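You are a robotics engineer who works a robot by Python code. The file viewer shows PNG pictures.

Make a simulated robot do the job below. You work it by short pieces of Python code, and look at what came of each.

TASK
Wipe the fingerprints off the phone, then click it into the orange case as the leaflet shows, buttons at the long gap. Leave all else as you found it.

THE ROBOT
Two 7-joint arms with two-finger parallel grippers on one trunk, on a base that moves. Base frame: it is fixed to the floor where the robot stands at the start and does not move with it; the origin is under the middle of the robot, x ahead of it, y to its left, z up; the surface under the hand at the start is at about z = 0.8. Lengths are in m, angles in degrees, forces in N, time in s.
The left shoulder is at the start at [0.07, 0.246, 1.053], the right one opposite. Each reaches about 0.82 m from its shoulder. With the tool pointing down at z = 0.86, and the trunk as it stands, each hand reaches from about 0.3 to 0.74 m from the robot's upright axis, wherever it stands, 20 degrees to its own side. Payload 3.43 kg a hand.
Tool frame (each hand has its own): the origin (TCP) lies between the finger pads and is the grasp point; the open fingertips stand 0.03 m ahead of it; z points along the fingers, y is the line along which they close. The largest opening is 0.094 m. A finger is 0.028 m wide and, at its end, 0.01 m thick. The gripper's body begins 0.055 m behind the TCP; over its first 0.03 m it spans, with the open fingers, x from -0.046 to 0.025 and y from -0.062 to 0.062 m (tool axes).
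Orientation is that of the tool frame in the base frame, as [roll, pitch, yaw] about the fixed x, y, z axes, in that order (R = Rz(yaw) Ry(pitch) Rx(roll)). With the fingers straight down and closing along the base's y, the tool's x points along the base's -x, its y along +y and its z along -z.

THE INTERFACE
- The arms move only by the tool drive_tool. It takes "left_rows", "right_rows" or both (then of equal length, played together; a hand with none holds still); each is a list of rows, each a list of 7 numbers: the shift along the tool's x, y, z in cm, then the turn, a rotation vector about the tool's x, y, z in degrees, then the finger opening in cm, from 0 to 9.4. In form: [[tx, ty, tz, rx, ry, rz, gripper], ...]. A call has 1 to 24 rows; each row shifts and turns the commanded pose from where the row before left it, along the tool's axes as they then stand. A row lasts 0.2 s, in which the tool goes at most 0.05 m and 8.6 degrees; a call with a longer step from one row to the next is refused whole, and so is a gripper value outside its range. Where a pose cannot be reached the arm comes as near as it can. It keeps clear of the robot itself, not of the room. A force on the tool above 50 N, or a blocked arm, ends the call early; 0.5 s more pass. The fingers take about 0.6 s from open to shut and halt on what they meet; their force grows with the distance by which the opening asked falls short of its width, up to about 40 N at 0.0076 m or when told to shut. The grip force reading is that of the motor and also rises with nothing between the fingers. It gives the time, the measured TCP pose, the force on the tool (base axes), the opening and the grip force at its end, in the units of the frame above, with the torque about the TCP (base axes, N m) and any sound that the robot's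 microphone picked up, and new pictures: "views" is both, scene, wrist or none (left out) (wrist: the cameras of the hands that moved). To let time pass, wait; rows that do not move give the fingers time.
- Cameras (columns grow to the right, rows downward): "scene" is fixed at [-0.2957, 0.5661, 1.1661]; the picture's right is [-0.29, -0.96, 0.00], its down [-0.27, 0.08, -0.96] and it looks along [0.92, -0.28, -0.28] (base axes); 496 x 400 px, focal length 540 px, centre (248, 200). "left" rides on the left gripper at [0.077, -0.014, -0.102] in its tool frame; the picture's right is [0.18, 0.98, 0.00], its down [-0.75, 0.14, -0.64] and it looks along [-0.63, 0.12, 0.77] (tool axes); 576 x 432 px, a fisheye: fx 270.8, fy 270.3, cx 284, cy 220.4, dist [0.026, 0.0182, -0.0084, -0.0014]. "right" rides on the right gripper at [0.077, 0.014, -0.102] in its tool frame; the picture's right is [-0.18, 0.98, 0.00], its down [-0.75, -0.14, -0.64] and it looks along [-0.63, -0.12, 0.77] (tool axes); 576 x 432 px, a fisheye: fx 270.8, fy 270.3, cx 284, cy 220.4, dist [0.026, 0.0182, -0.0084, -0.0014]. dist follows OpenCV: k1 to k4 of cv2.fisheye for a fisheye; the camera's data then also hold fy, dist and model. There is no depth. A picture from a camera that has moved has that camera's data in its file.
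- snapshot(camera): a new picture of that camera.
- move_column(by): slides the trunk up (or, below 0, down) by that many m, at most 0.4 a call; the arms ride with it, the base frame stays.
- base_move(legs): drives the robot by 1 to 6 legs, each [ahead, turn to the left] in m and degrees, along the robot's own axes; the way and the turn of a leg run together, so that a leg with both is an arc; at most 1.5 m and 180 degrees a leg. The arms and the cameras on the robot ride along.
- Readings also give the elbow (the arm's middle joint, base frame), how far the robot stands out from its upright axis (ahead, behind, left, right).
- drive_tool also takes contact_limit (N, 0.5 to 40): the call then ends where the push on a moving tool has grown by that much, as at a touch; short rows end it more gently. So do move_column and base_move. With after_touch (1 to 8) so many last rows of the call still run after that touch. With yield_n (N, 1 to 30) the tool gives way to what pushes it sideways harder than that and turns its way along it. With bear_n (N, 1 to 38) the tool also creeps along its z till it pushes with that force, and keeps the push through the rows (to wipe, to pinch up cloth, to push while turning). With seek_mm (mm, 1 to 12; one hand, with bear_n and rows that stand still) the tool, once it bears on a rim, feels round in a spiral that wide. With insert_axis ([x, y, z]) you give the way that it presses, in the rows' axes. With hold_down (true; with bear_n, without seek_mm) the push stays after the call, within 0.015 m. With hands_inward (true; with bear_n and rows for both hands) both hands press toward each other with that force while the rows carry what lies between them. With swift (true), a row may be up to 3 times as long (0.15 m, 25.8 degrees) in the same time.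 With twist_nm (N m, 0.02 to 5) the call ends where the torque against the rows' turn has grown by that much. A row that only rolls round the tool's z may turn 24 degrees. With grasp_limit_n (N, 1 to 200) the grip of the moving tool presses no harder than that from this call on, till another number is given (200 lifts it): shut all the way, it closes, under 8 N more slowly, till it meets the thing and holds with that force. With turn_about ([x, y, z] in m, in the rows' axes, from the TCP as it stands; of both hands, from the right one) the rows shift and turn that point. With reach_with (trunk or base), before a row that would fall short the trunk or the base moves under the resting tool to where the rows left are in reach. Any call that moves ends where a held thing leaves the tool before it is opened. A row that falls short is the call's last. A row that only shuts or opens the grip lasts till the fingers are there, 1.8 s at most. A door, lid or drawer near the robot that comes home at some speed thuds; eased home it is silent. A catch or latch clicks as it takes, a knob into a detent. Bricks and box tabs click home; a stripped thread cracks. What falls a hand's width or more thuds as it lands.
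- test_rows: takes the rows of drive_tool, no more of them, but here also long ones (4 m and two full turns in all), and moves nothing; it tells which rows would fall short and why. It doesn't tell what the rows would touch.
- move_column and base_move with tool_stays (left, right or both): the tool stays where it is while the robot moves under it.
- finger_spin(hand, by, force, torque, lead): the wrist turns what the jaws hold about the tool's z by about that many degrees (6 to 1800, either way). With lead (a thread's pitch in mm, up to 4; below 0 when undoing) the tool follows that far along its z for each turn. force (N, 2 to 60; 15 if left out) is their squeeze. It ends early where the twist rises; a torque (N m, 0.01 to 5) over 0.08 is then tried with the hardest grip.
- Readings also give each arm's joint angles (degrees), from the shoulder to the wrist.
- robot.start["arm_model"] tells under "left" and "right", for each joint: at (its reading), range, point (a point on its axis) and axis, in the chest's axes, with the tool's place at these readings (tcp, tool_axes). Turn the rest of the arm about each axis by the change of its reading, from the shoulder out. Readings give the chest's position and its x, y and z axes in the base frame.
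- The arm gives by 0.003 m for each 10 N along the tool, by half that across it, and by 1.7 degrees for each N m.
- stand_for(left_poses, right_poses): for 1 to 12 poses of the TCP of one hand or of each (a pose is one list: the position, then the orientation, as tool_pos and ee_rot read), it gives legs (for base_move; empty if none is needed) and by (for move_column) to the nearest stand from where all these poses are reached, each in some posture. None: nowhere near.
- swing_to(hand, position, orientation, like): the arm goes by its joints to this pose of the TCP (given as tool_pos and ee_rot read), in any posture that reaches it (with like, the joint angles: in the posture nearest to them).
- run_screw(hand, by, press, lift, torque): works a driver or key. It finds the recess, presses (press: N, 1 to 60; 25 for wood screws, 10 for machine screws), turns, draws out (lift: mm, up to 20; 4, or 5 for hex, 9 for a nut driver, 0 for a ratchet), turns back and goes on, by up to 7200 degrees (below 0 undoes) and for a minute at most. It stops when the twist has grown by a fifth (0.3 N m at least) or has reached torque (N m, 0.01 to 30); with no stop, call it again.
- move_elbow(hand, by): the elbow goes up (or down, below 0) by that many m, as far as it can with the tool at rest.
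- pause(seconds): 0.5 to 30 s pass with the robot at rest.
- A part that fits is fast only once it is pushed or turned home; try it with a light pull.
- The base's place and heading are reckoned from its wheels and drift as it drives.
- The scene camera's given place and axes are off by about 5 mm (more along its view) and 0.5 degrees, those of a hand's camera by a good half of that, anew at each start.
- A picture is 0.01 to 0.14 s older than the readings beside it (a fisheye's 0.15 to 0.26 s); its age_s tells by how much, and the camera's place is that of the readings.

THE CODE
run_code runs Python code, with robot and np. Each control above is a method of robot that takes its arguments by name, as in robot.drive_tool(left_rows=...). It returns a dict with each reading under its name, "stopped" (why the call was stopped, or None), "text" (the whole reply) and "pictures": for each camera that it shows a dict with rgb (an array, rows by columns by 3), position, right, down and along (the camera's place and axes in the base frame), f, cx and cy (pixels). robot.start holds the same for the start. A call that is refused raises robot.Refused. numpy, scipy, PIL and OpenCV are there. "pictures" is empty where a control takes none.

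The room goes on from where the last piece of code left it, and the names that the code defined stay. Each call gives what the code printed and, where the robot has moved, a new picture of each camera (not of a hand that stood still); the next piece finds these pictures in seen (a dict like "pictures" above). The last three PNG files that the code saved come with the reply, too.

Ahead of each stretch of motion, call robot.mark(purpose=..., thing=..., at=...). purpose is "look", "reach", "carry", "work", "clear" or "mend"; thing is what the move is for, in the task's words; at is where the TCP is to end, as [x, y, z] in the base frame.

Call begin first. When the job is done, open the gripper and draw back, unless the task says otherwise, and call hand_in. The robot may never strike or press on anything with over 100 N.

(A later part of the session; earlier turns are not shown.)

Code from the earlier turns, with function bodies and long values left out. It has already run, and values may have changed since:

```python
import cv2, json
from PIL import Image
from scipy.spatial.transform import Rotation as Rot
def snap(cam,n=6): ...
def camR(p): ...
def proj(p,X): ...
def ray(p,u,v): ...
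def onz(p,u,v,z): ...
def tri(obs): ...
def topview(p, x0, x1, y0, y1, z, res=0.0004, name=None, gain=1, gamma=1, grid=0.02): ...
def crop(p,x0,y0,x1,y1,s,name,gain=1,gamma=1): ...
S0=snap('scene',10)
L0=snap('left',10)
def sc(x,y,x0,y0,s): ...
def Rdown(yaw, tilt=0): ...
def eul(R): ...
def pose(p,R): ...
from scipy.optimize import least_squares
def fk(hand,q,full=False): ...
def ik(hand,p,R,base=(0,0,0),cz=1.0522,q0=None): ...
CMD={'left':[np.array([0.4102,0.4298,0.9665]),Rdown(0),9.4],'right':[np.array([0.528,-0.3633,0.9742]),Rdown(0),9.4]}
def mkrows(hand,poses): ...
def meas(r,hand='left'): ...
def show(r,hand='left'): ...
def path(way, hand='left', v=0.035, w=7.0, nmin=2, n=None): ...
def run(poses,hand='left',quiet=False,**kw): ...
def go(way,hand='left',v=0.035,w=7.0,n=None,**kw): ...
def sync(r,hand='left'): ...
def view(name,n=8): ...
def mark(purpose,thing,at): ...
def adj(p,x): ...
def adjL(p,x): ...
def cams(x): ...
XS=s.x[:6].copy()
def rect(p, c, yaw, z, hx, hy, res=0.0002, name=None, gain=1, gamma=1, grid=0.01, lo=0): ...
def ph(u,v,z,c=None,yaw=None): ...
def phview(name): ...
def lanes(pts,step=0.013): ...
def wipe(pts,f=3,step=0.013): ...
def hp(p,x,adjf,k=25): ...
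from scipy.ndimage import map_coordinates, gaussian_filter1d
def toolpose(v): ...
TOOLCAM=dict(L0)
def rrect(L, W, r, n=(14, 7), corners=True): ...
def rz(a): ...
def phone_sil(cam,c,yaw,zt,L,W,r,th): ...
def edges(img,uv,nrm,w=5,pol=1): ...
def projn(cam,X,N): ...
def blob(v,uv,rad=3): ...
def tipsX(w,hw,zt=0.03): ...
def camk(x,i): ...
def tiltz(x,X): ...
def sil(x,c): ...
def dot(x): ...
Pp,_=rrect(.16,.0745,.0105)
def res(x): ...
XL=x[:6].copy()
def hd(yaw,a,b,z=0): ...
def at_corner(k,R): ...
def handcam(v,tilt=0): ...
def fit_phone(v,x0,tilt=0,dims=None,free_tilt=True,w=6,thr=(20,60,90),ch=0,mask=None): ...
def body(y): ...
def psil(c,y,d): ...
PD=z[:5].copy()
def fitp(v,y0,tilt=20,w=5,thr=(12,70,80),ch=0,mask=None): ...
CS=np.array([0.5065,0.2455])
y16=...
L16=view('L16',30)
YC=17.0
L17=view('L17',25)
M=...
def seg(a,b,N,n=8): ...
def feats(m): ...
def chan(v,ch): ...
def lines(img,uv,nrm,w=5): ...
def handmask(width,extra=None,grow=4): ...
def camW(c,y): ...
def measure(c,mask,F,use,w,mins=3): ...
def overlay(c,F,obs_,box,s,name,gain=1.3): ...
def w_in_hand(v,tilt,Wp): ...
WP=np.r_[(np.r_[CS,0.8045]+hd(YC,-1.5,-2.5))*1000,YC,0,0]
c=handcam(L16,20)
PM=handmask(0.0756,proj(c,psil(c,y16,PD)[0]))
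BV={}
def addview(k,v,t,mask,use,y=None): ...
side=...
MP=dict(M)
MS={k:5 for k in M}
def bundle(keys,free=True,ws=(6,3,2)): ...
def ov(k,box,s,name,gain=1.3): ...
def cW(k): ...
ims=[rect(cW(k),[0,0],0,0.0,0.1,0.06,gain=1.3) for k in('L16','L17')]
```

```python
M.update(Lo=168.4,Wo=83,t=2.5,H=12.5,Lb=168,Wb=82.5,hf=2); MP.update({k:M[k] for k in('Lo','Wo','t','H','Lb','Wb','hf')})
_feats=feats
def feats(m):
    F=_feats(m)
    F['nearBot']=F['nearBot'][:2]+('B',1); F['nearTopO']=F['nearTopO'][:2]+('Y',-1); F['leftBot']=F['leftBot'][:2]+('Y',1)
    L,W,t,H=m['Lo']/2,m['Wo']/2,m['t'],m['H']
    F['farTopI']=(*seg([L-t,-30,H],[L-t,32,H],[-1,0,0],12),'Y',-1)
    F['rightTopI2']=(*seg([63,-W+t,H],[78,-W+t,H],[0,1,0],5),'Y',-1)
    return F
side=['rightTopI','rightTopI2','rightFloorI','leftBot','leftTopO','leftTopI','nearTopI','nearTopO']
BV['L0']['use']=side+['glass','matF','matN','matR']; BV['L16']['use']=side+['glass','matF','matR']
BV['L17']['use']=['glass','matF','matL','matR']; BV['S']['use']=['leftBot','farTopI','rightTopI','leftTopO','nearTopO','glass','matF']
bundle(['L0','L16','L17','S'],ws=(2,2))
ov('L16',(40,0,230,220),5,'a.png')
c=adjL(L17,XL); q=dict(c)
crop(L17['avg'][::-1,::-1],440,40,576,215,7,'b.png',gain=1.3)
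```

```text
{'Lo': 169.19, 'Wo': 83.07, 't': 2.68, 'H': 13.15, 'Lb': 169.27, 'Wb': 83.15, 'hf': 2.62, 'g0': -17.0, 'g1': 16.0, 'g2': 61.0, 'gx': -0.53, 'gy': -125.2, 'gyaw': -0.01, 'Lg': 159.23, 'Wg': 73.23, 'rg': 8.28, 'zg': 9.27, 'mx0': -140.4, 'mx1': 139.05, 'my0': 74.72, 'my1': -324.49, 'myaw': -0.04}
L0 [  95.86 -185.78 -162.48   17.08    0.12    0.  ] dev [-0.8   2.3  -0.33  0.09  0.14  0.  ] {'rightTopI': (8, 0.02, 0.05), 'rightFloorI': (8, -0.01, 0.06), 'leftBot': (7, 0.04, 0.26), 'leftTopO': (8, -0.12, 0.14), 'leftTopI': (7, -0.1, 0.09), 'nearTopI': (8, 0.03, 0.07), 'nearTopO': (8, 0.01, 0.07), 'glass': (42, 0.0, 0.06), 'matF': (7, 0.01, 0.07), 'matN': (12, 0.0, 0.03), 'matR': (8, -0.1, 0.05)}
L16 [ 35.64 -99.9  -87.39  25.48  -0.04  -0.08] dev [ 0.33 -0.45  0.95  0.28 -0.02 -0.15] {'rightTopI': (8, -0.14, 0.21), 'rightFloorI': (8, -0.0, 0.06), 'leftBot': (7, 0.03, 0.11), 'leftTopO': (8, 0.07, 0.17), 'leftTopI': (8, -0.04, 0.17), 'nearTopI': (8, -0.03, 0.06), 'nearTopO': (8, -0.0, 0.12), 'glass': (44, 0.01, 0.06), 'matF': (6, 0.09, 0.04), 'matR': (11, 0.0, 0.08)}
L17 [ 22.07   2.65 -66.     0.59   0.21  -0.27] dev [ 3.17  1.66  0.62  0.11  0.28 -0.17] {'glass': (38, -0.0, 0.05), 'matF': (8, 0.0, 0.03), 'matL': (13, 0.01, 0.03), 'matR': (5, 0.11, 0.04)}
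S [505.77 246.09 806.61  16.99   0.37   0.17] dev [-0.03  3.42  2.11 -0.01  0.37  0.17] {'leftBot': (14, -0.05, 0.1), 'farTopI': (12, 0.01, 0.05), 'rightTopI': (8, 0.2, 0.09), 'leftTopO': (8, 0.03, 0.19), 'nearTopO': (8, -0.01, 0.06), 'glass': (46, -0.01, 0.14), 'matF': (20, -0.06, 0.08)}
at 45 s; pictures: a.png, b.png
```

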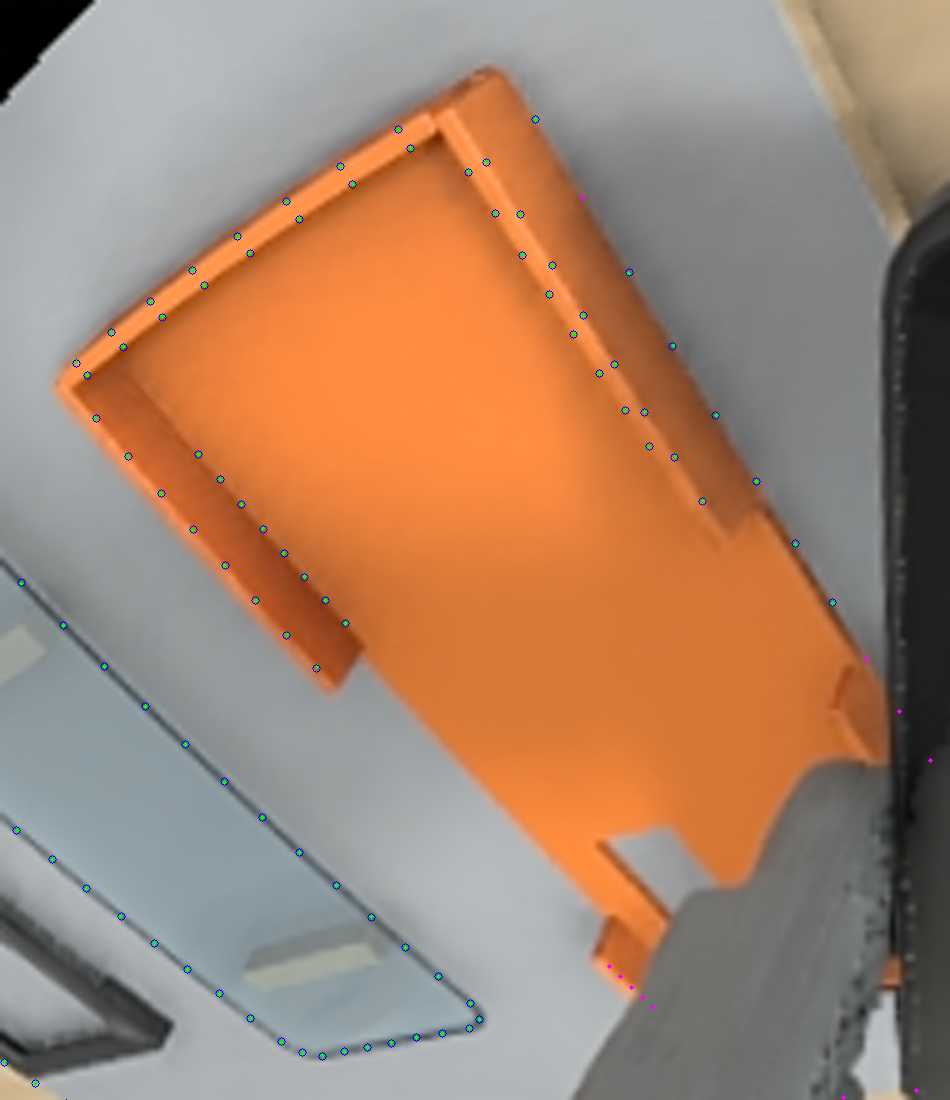

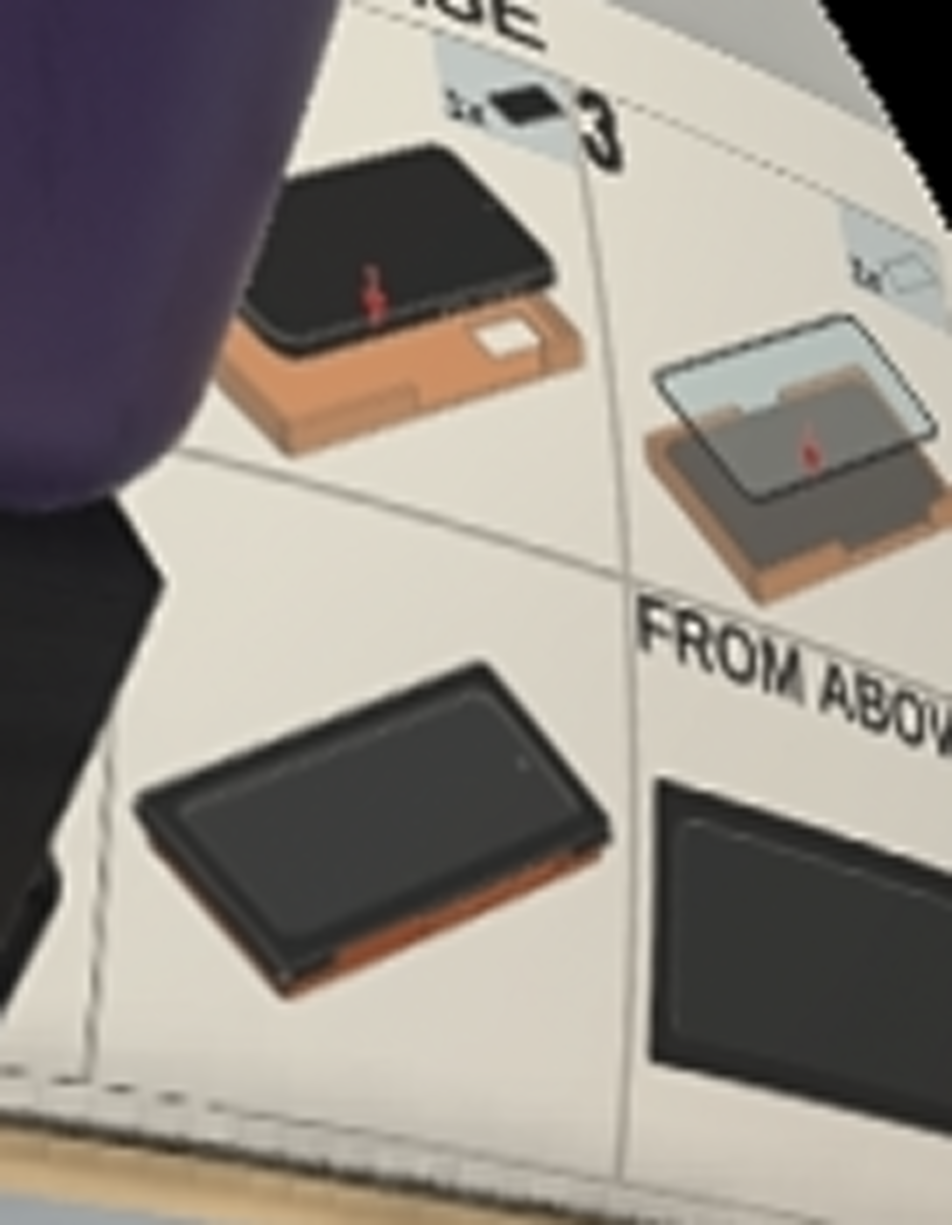

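```python
def shift(a,b,z,dyaw=0,dpitch=0,droll=0,tilt=20,g=None):
    p,R,g0=CMD['left']; Rh=R@Rdown(0,tilt).T
    return (p+Rh@np.array([a,b,z])/1000, Rh@Rot.from_euler('ZYX',[dyaw,-dpitch,droll],degrees=True).as_matrix()@Rdown(0,tilt), g0 if g is None else g)
w_=shift(12.6,2.4,-15,0.3)
print(robot.test_rows(left_rows=mkrows('left',[w_,shift(12.6,2.4,-30,0.3)]))['text'])
mark('carry','phone',shift(12.6,2.4,-29)[0])
r=go([w_],v=0.008)
L18=view('L18',15)
addview('L18',L18,20,PM,['glass','matF','matL','matR'],y=BV['L17']['y']-[12.6,2.4,-15,0.3,0,0])
bundle(['L18'],free=False); y18=fitp(L18,y16,mask=Pp[:,0]>-0.07)
ov('L18',(0,0,500,260),2.8,'b.png')
crop(L18,150,0,440,260,4.5,'a.png',gain=1.3,gamma=0.8);
```

```text
every row is in reach
t 46.5 stopped None pos [0.4969 0.2426 0.857 ] d(mm) [-0.7  1.  -2. ] rot [180.0, 20.0, -163.0] drot [ 0. -0. -0.]
  F [-0.8, -0.5, -1.3] T [-0.01, 0.04, -0.01] w 0.0756 gf 23.3 q [153.4, -16.0, -3.1, 120.1, 33.1, -18.6, 2.5] chest [0.0004, 0.0006, 1.0525]
  >> left joints allow a turn about the tool's z of: [270.0, -10.0]
L18 [ 10.48  -0.05 -51.81   0.04  -0.05  -0.05] dev [ 2.28  1.21 -0.37 -0.02  0.04  0.02] {'glass': (36, -0.0, 0.07), 'matF': (11, 0.0, 0.07), 'matL': (12, 0.0, 0.05), 'matR': (3, 0.09, 0.05)}
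phone in hand [  8.87   0.53 -27.35  -0.29   0.64  -0.19] n 21 rms px 0.1
at 46 s; pictures: scene, left, b.png, a.png
```

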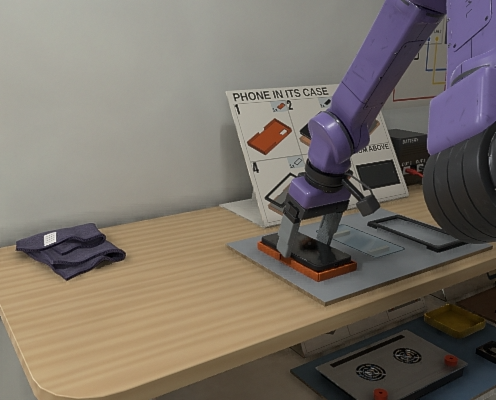

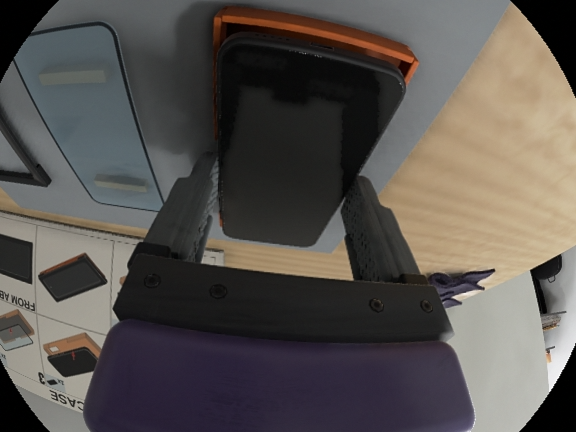

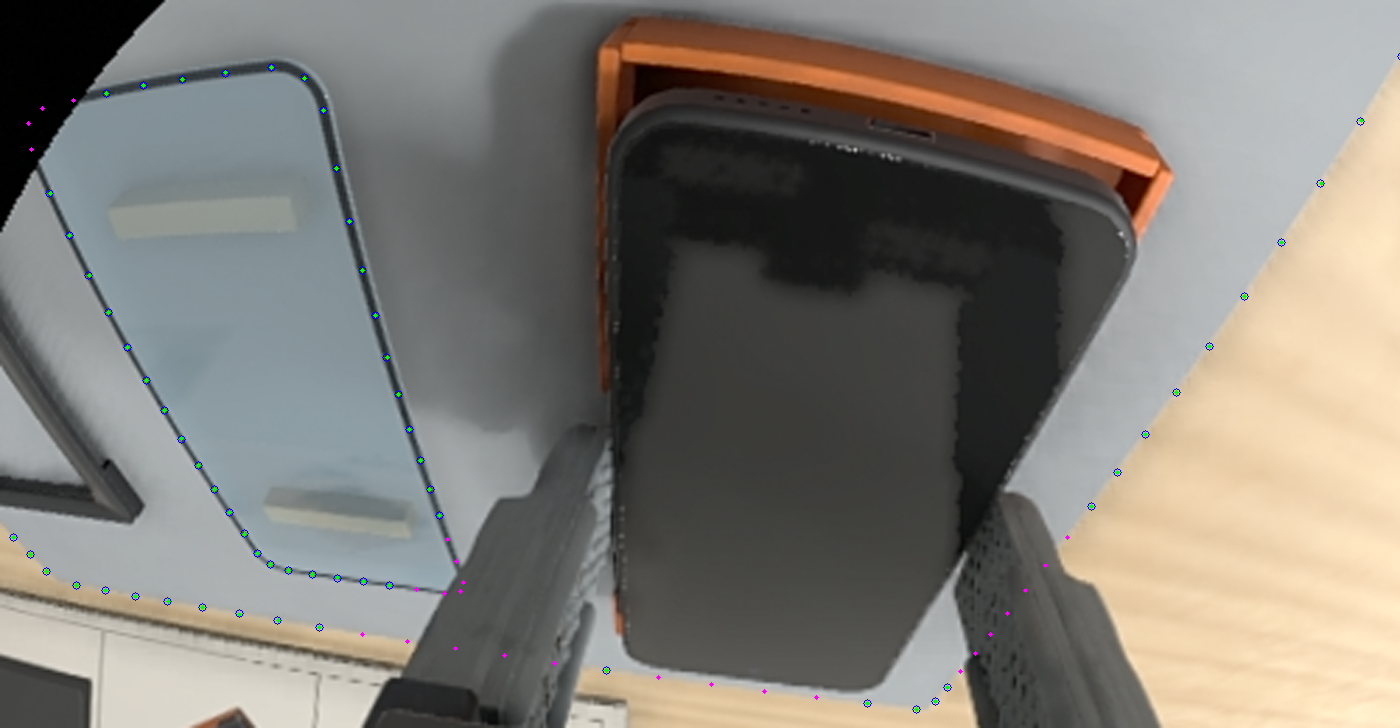

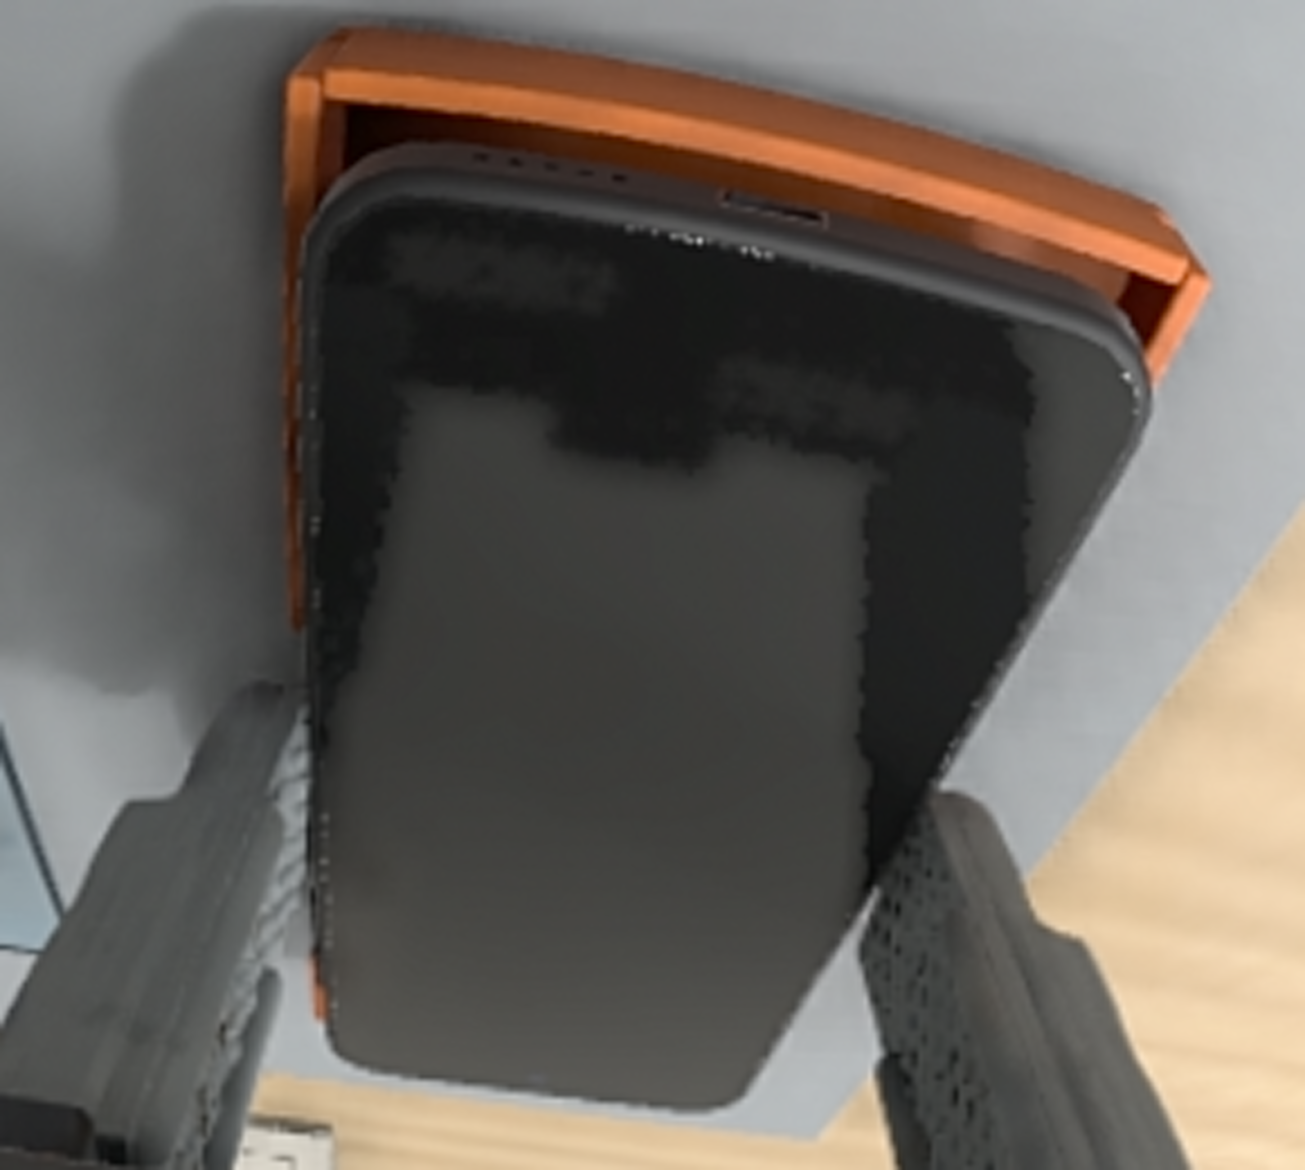

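```python
BV['L18']['use']=['glass','matF','matL','matR','nearTopI','nearTopO','rightTopO']
bundle(['L0','L16','L17','S','L18'],ws=(3,2))
def draw_outline(im,yo,yw,L,W,r,hx,hy,res,col=(0,255,0),c=(0,0)):
    P,_=rrect(L,W,r,n=(60,30)); o,R=body(yo); ow,Rw_=body(yw)
    X=((np.c_[P,np.zeros(len(P))]/1000@R.T+o)-ow)@Rw_
    for a in X: cv2.circle(im,(int(round((hy-a[1]+c[1])/res)),int(round((hx-a[0]+c[0])/res))),1,col,-1)
im=rect(cW('L18'),[0,0],0,M['H']/1000,0.095,0.055,res=0.00015,gain=1.5,gamma=0.8); draw_outline(im,y16,BV['L18']['y'],*PD[:3],0.095,0.055,0.00015); Image.fromarray(im).save('a.png')
```

```text
{'Lo': 169.22, 'Wo': 83.02, 't': 2.72, 'H': 13.24, 'Lb': 169.14, 'Wb': 82.94, 'hf': 2.79, 'g0': -17.0, 'g1': 16.0, 'g2': 61.0, 'gx': -0.36, 'gy': -125.28, 'gyaw': -0.08, 'Lg': 159.21, 'Wg': 73.19, 'rg': 8.21, 'zg': 9.22, 'mx0': -140.22, 'mx1': 139.26, 'my0': 74.37, 'my1': -324.48, 'myaw': -0.05}
L0 [  95.69 -185.57 -162.26   17.04    0.05    0.02] dev [-0.97  2.51 -0.11  0.05  0.08  0.02] {'rightTopI': (8, -0.02, 0.05), 'rightFloorI': (8, 0.02, 0.07), 'leftBot': (7, -0.0, 0.23), 'leftTopO': (8, -0.16, 0.15), 'leftTopI': (8, -0.09, 0.11), 'nearTopI': (8, 0.05, 0.09), 'nearTopO': (8, 0.11, 0.09), 'glass': (42, 0.0, 0.07), 'matF': (7, 0.01, 0.05), 'matN': (12, -0.0, 0.06), 'matR': (8, -0.12, 0.05)}
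L16 [ 35.54 -99.81 -87.35  25.43  -0.09  -0.09] dev [ 0.23 -0.36  0.99  0.24 -0.08 -0.16] {'rightTopI': (8, -0.11, 0.19), 'rightFloorI': (8, -0.01, 0.06), 'leftBot': (7, 0.01, 0.11), 'leftTopO': (8, 0.15, 0.15), 'leftTopI': (8, 0.01, 0.15), 'nearTopI': (8, -0.01, 0.06), 'nearTopO': (8, 0.01, 0.15), 'glass': (44, -0.0, 0.07), 'matF': (6, 0.01, 0.0), 'matR': (11, 0.02, 0.08)}
L17 [ 21.74   2.82 -65.78   0.63   0.18  -0.25] dev [ 2.85  1.83  0.84  0.15  0.25 -0.14] {'glass': (38, -0.0, 0.04), 'matF': (8, 0.0, 0.05), 'matL': (13, -0.01, 0.04), 'matR': (5, -0.01, 0.05)}
S [505.52 246.17 806.64  16.98   0.36   0.15] dev [-0.27  3.49  2.14 -0.02  0.36  0.15] {'leftBot': (14, -0.01, 0.11), 'farTopI': (12, 0.09, 0.05), 'rightTopI': (8, 0.19, 0.09), 'leftTopO': (8, -0.04, 0.21), 'nearTopO': (8, -0.04, 0.07), 'glass': (46, -0.0, 0.14), 'matF': (20, -0.07, 0.07)}
L18 [ 10.08   0.16 -51.63   0.1   -0.08  -0.04] dev [ 1.89  1.43 -0.19  0.04  0.    0.03] {'glass': (36, 0.01, 0.07), 'matF': (11, 0.1, 0.1), 'matL': (12, 0.01, 0.04), 'matR': (3, 0.1, 0.0), 'nearTopI': (8, -0.05, 0.14), 'nearTopO': (8, -0.07, 0.04), 'rightTopO': (2, 0.52, 0.75)}
at 46 s; pictures: a.png
```

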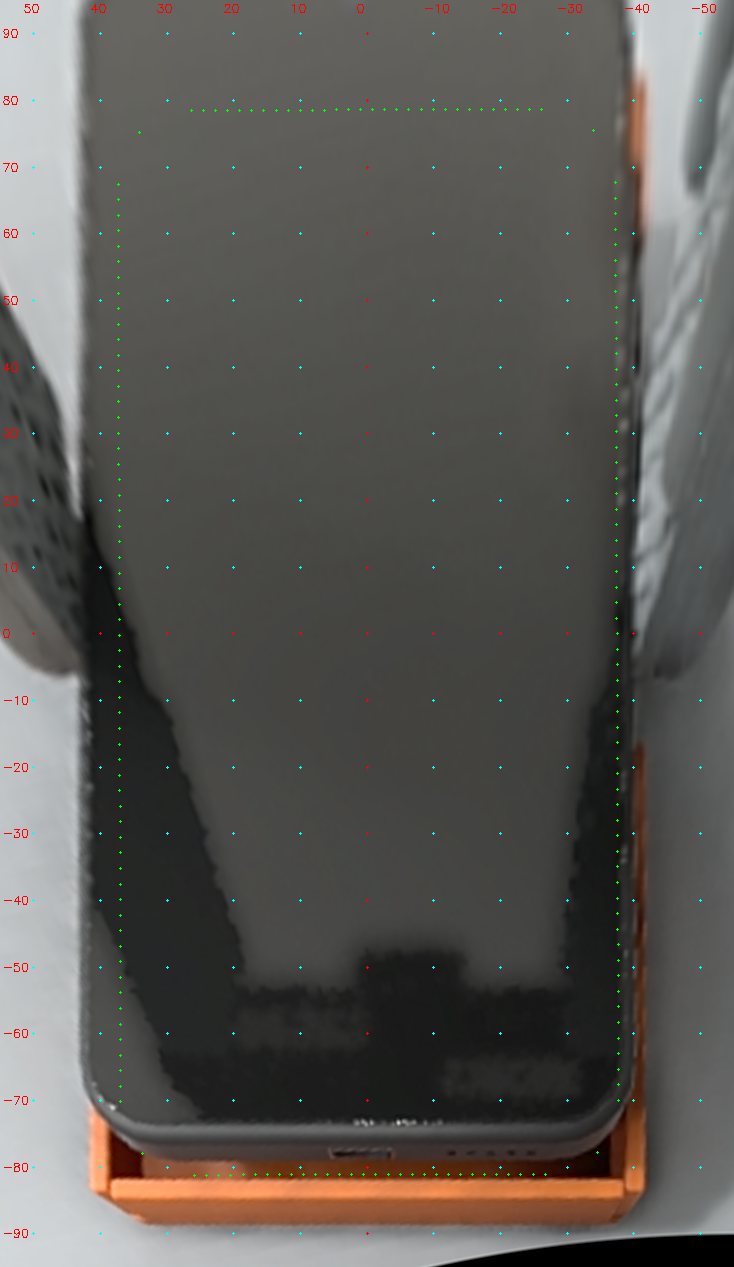

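```python
ps=[shift(0.7,0,-1,-0.1),shift(1.1,0,-3,-0.15)]+[shift(1.1,0,-z,-0.15) for z in (6,9,11.5,13,14,15,16,17)]
mark('carry','phone',shift(1.1,0,-14.6)[0])
pre=[CMD['left'][0].copy(),CMD['left'][1].copy()]; mpre=np.array(r['left_tool_pos'])
r=run(ps,contact_limit=6)
print((np.array(r['left_tool_pos'])-mpre)*1000)
L19=view('L19',15)
addview('L19',L19,20,PM,['glass','matF','matL','matR'],y=BV['L18']['y']-[1.1,0,(toolpose(L19)[0]-toolpose(L18)[0])[2]*1000,0,0,0])
bundle(['L19'],free=False)
crop(L19,150,0,440,260,4.5,'a.png',gain=1.3,gamma=0.8);
S19=snap('scene'); crop(S19,240,215,380,295,9,'b.png',gain=1.5,gamma=0.8);
```

```text
t 48.2 stopped stopped in row 6 (left hand): the force on the tool changed by as much as was asked; the commanded pose now lies on the row's line, as far along as the tool got pos [0.4983 0.2432 0.8518] d(mm) [-0.3  1.3  9.8] rot [179.8, 20.4, -163.2] drot [ 0.3  -0.33  0.02]
  F [-0.6, -0.6, 0.4] T [0.11, -0.17, 0.01] w 0.0756 gf 22.6 q [152.2, -15.7, -3.0, 119.9, 32.7, -16.9, 1.8] chest [-0.0002, 0.0003, 1.0524]
  >> left joints allow a turn about the tool's z of: [270.0, -10.0]
  >> stopped in row 6 (left hand): the force on the tool changed by as much as was asked; the commanded pose now lies on the row's line, as far along as the tool got
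[ 1.4  0.6 -5.2]
L19 [  8.66  -0.21 -44.74   0.22  -0.57  -0.12] dev [ 1.54  1.91  0.84  0.07 -0.11 -0.05] {'glass': (33, 0.0, 0.07), 'matF': (15, 0.01, 0.07), 'matL': (12, 0.01, 0.06), 'matR': (2, 0.1, 0.0)}
at 48 s; pictures: scene, left, a.png, b.png
```

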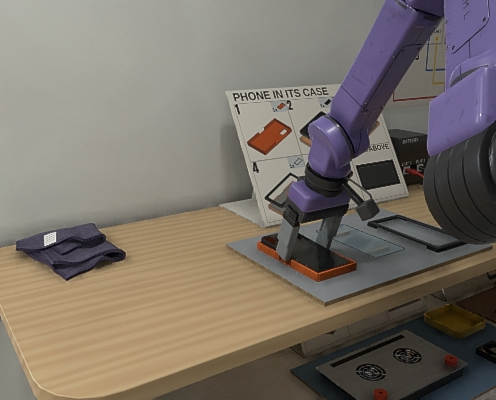

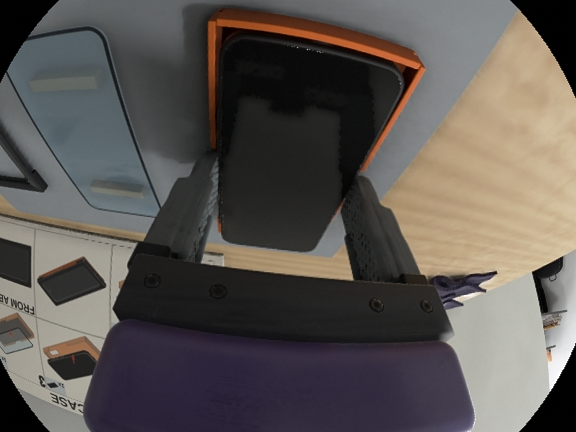

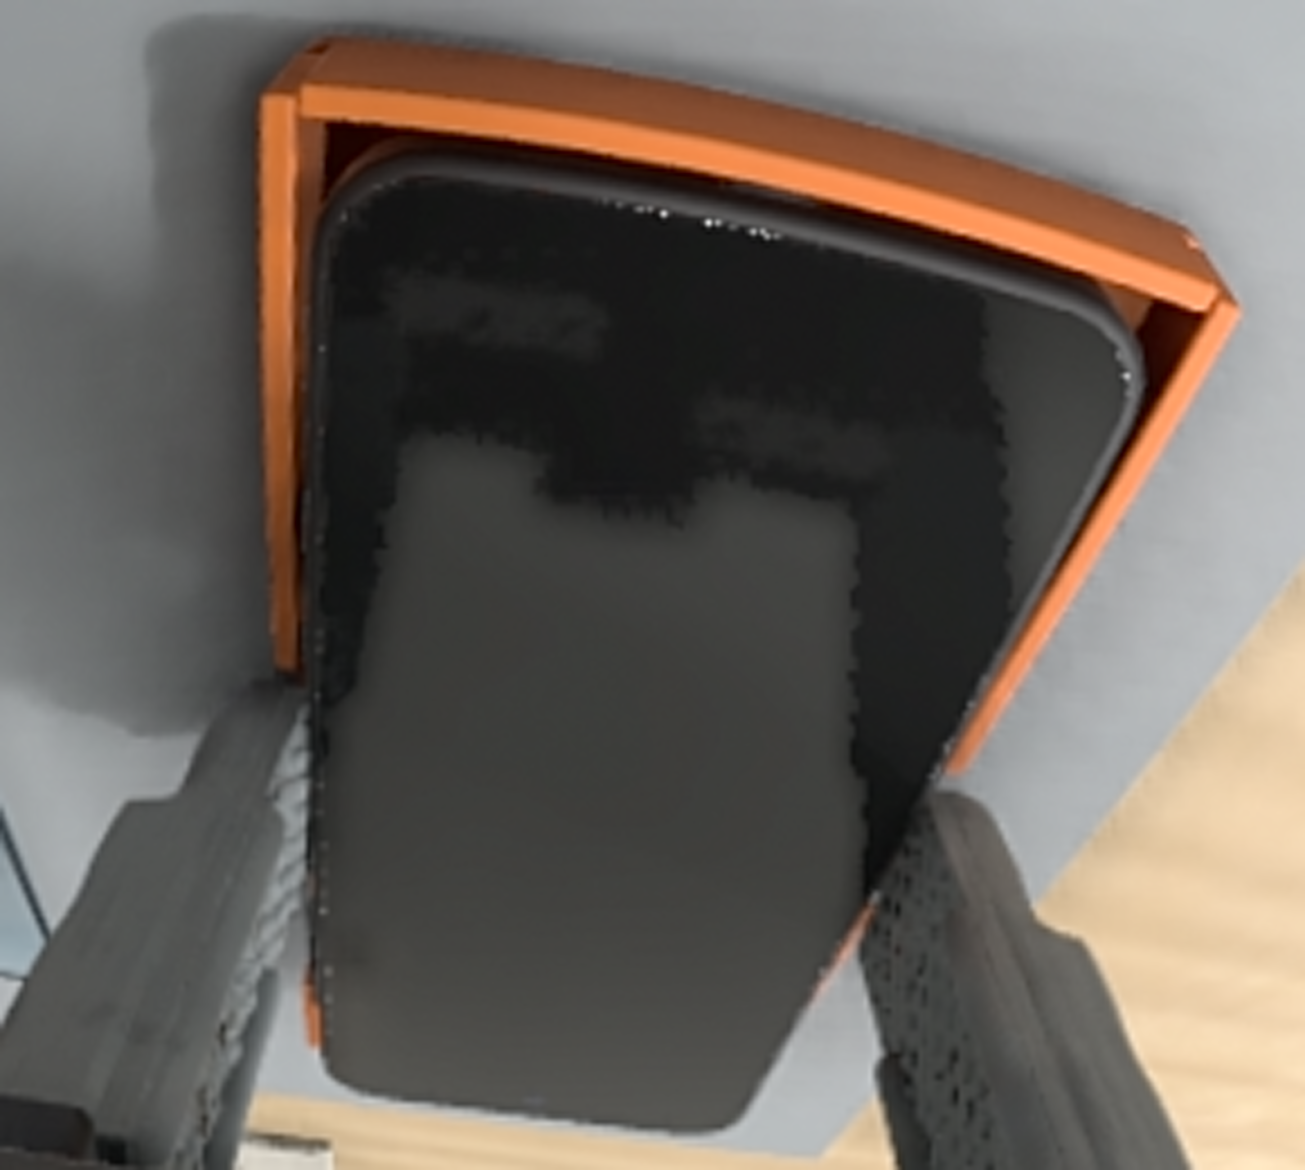

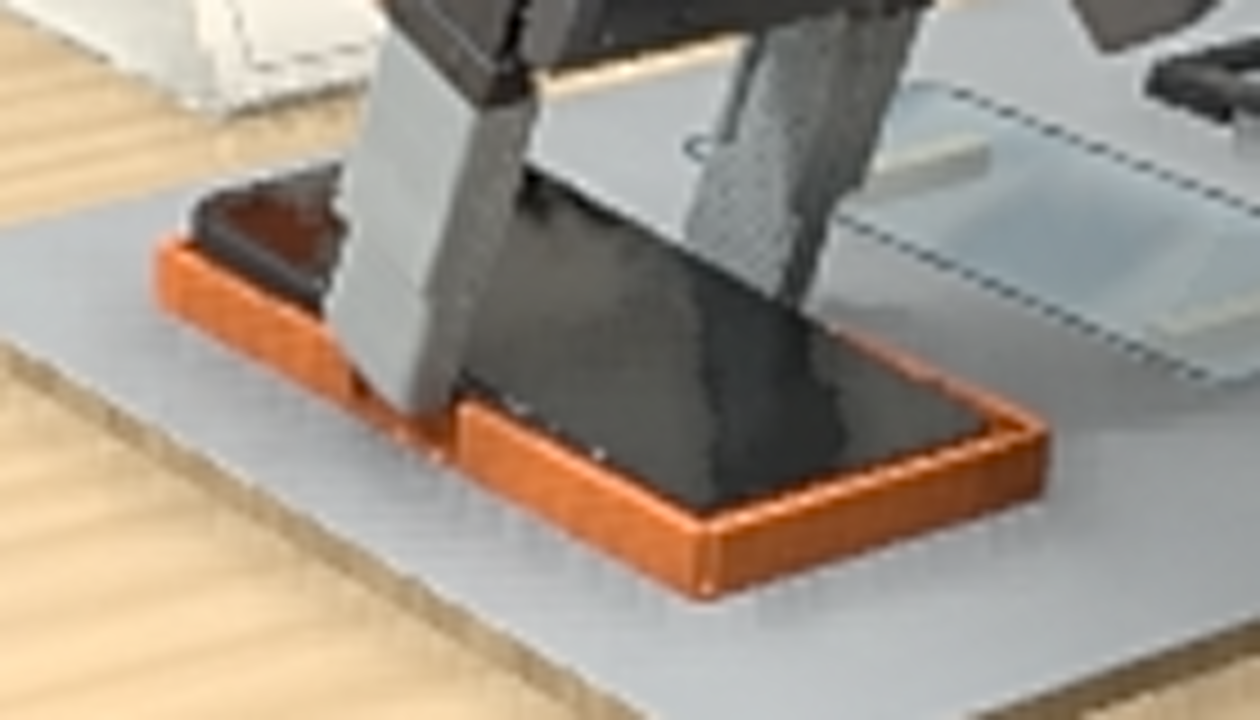

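```python
L19=view('L19',30); BV['L19']['c']=handcam(L19,20)
y19=fitp(L19,y16+[0,0,0.3,0,2,0],thr=(5,90,30),ch=1,mask=(Pp[:,0]>-0.07))
BV['L19']['use']=['glass','matF','matL','matR','nearTopI','nearTopO']; bundle(['L19'],free=False,ws=(3,2))
ims=[]
for zz in (M['H']/1000,):
    im=rect(cW('L19'),[0,0],0,zz,0.1,0.055,res=0.00015,gain=1.8,gamma=0.7); ims.append(im.copy()); draw_outline(im,y19,BV['L19']['y'],*PD[:3],0.1,0.055,0.00015); ims.append(im)
Image.fromarray(np.hstack(ims)).save('a.png')
crop(L19,200,0,440,110,6,'b.png',gain=2.2,gamma=0.7);
S19=snap('scene',20); crop(S19,250,225,300,265,24,'c.png',gain=1.5,gamma=0.8);
```

```text
phone in hand [ 10.26  -0.57 -24.47   0.2    1.45   0.14] n 25 rms px 0.46
L19 [  8.86  -0.26 -44.76   0.15  -0.58  -0.12] dev [ 1.74  1.86  0.82 -0.   -0.12 -0.05] {'glass': (33, -0.01, 0.1), 'matF': (15, 0.0, 0.07), 'matL': (12, -0.07, 0.17), 'matR': (2, 0.11, 0.0), 'nearTopI': (2, -0.21, 0.1), 'nearTopO': (8, 0.01, 0.05)}
at 48 s; pictures: a.png, b.png, c.png
```

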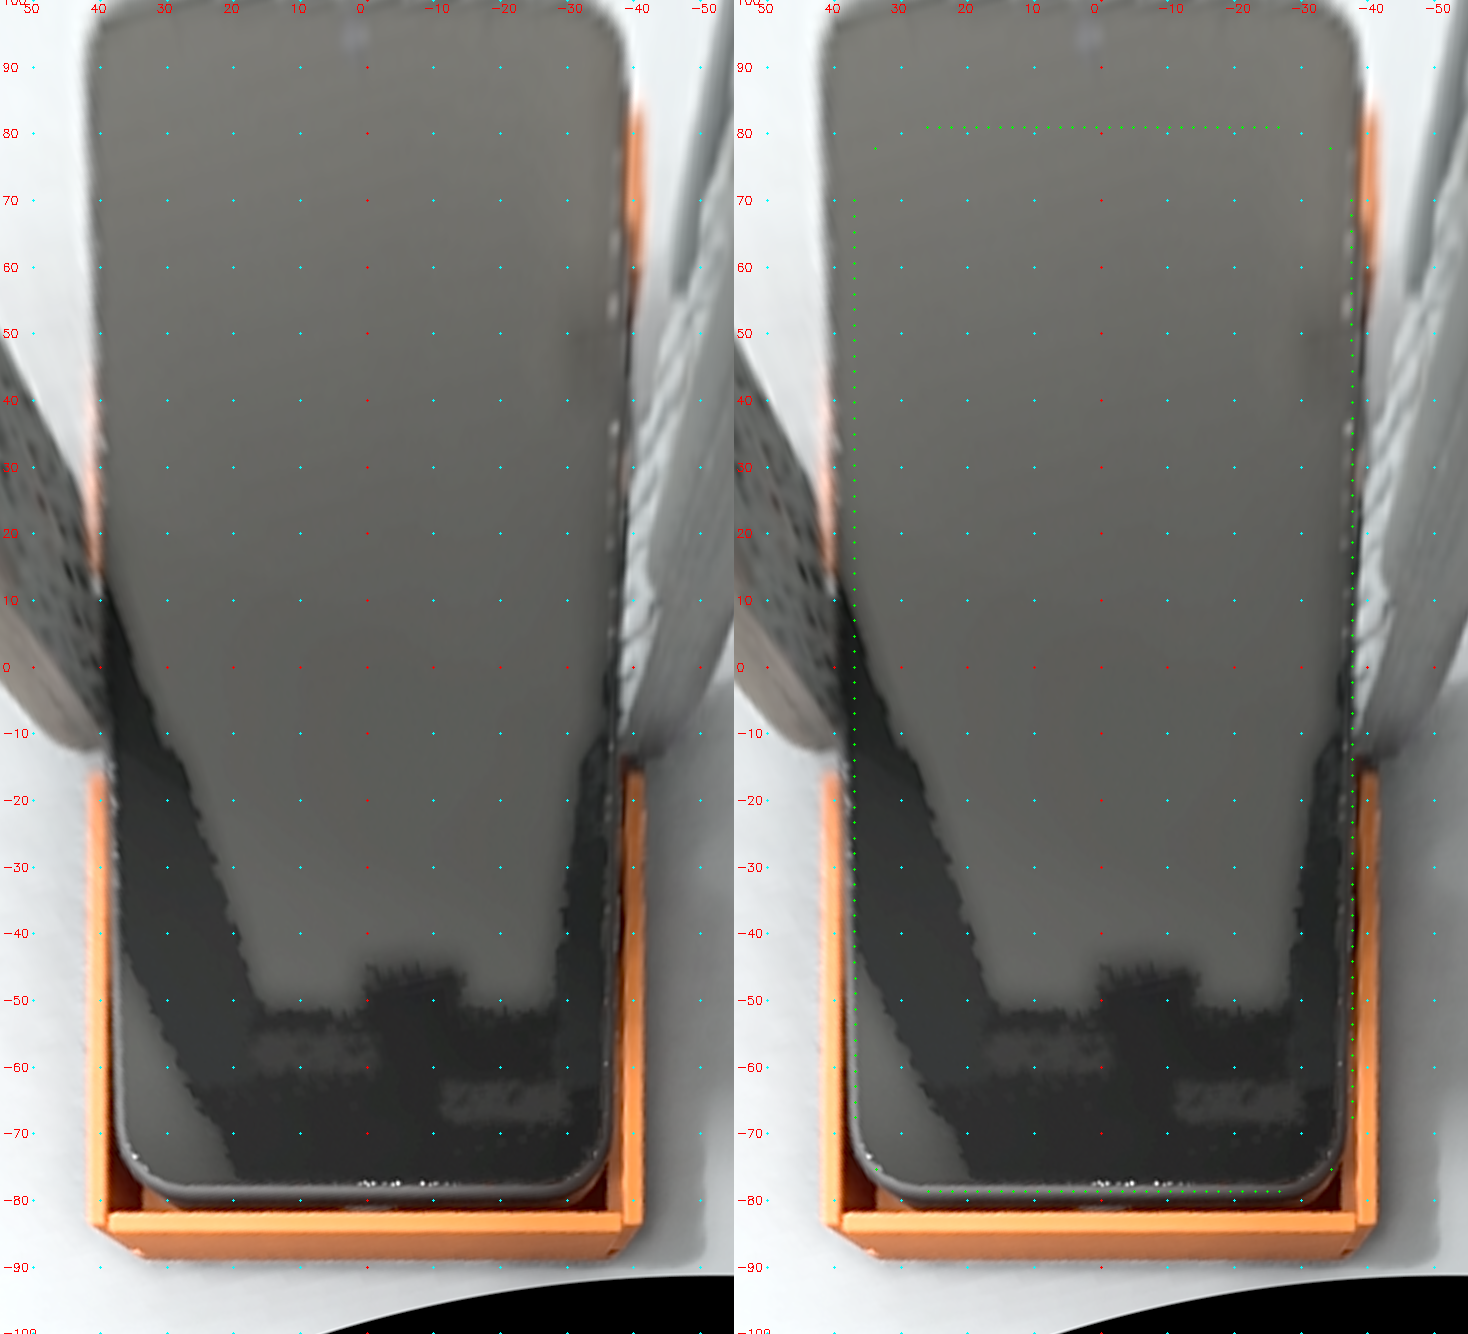

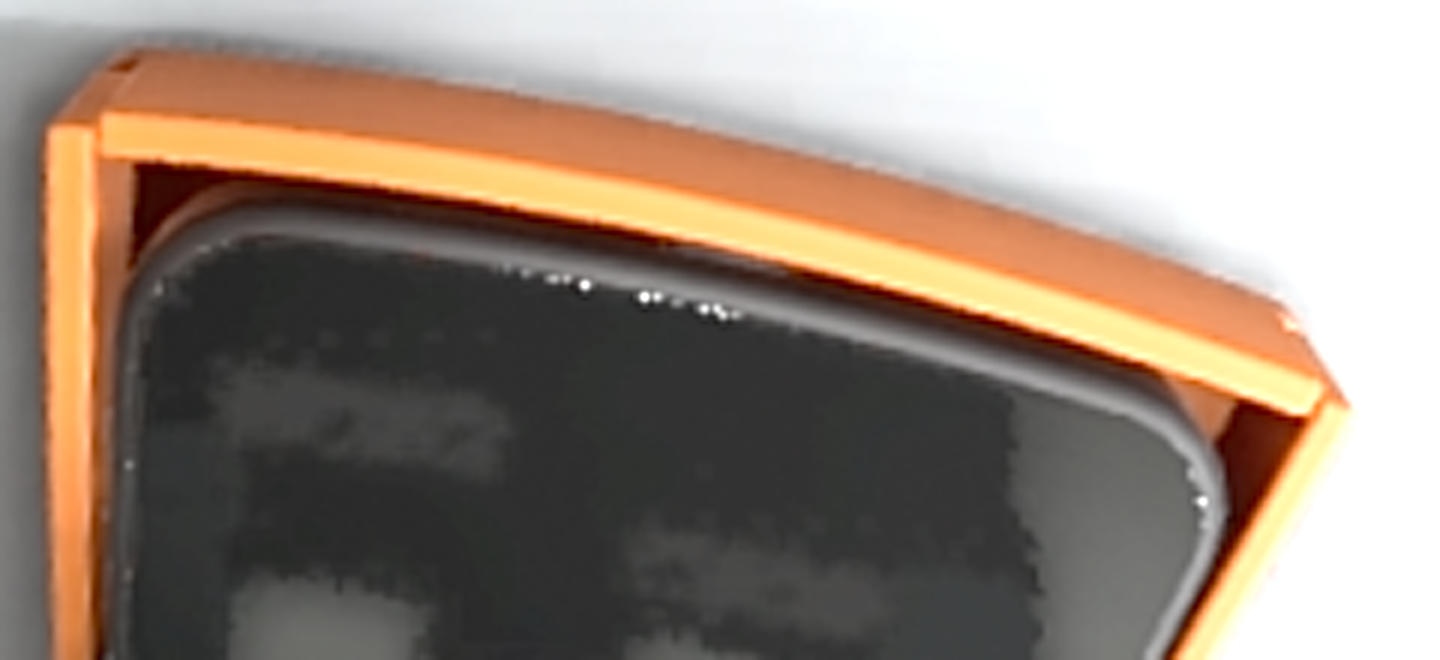

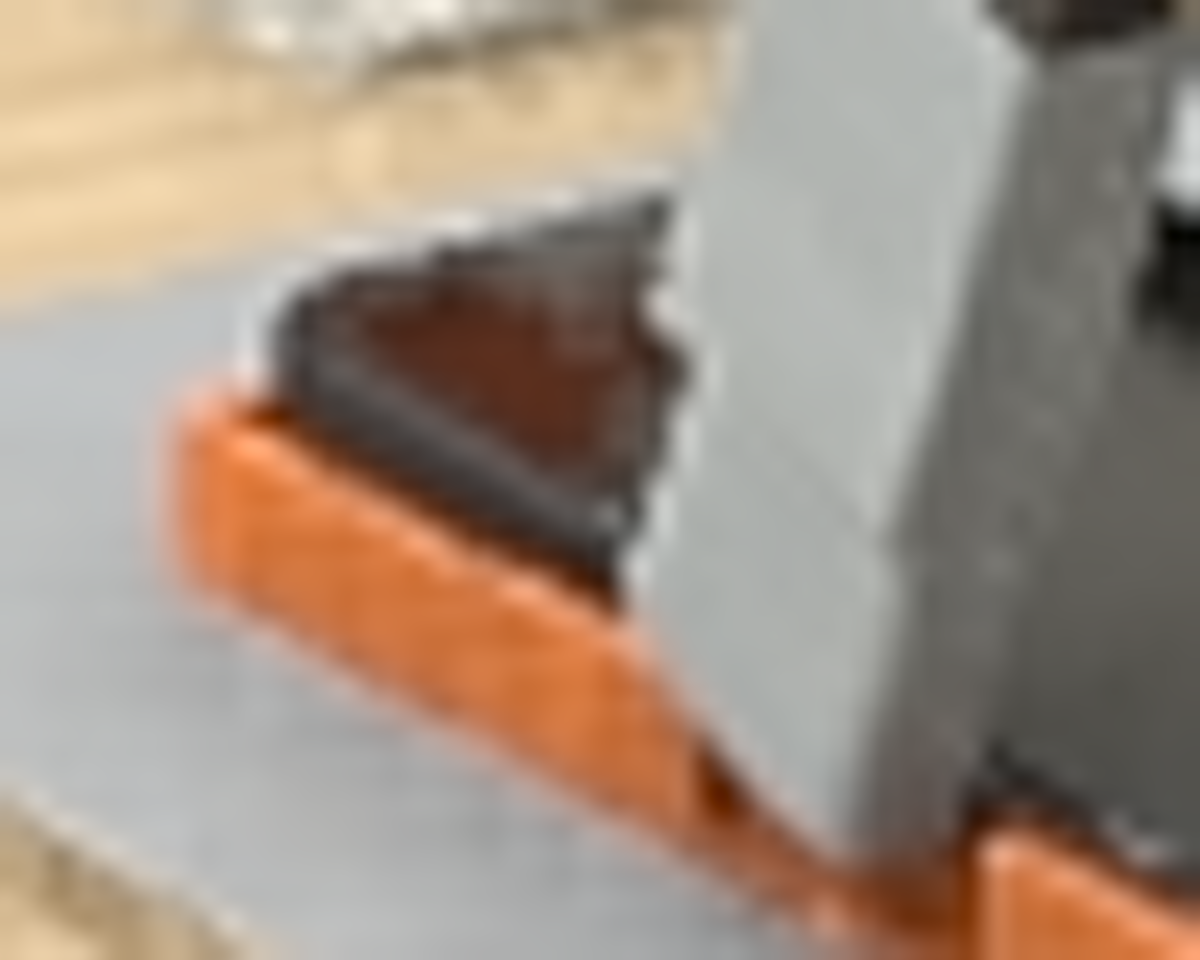

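```python
c=handcam(L19,20); print(c['position'], cW('L19')['position'])
def piv(y,th,pv=np.array([1.0,0,-29.5])):
    R=body(np.r_[0,0,0,0,th,0])[1]; return np.r_[pv+R@(y[:3]-pv),y[3],y[4]+th,y[5]]
def dotX(y): o,R=body(y); return o+R@np.array([0.0719,0,0])
for v in (L16,L18,L19): print('dot',blob(v,proj(c,dotX(piv(y16,3 if v is L19 else 0))),2).round(2))
for th in (0,2,2.5,3,3.5): 
    y=piv(y16,th); uv,n=projn(c,*psil(c,y,PD)); e=edges(chan(L19 if th else L18,'Y'),uv,n,w=4); print(th,proj(c,dotX(y)).round(2),e[Pp[:,0]>0.079,0].round(1),e[(Pp[:,1]>0.036),0].round(1))
a=crop(L18,205,150,385,265,7,None,gain=1.8,gamma=0.7); b=crop(L19,205,150,385,265,7,None,gain=1.8,gamma=0.7)
Image.fromarray(np.vstack([a,b])).save('a.png')
crop(L16,205,20,420,120,6,'b.png',gain=2.2,gamma=0.7);
```

```text
[-0.11039611 -0.01501268  0.06665957] [-0.12040968 -0.01467198  0.11017782]
dot [269.78 239.16]
dot [267.87 241.28]
dot [268.28 245.52]
0 [269.08 238.96] [-0.1 -0.1 -0.1  0.1  0.   0.1  0.3] [ 0.1  0.2  0.1  0.1 -0.1 -0.9 -0.6 -0.6 -0.1 -0.4 -0.3 -0.1 -0.1 -0.2]
2 [268.81 242.05] [1.9 1.9 1.9 2.2 2.1 2.  2.1] [ 2.1  1.5  1.1  0.6 -0.1 -1.7 -0.4 -0.5 -0.1 -0.2 -0.1  0.1  0.2  0.3]
2.5 [268.74 242.83] [1.1 1.  1.1 1.4 1.3 1.2 1.3] [ 2.6  1.9  1.4  0.9  0.1 -1.6 -0.4 -0.6 -0.2 -0.4 -0.4 -0.2 -0.1 -0.1]
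3 [268.68 243.6 ] [0.2 0.2 0.3 0.5 0.5 0.4 0.5] [ 3.   2.4  1.8  1.1  0.2 -1.5 -0.5 -0.7 -0.3 -0.7 -0.7 -0.5 -0.5 -0.5]
3.5 [268.61 244.36] [-0.6 -0.6 -0.6 -0.3 -0.3 -0.4 -0.3] [ 3.1  2.8  2.2  1.4  0.4 -1.4 -0.5 -0.8 -0.5 -0.9 -0.9 -0.7 -0.8 -0.9]
at 48 s; pictures: a.png, b.png
```

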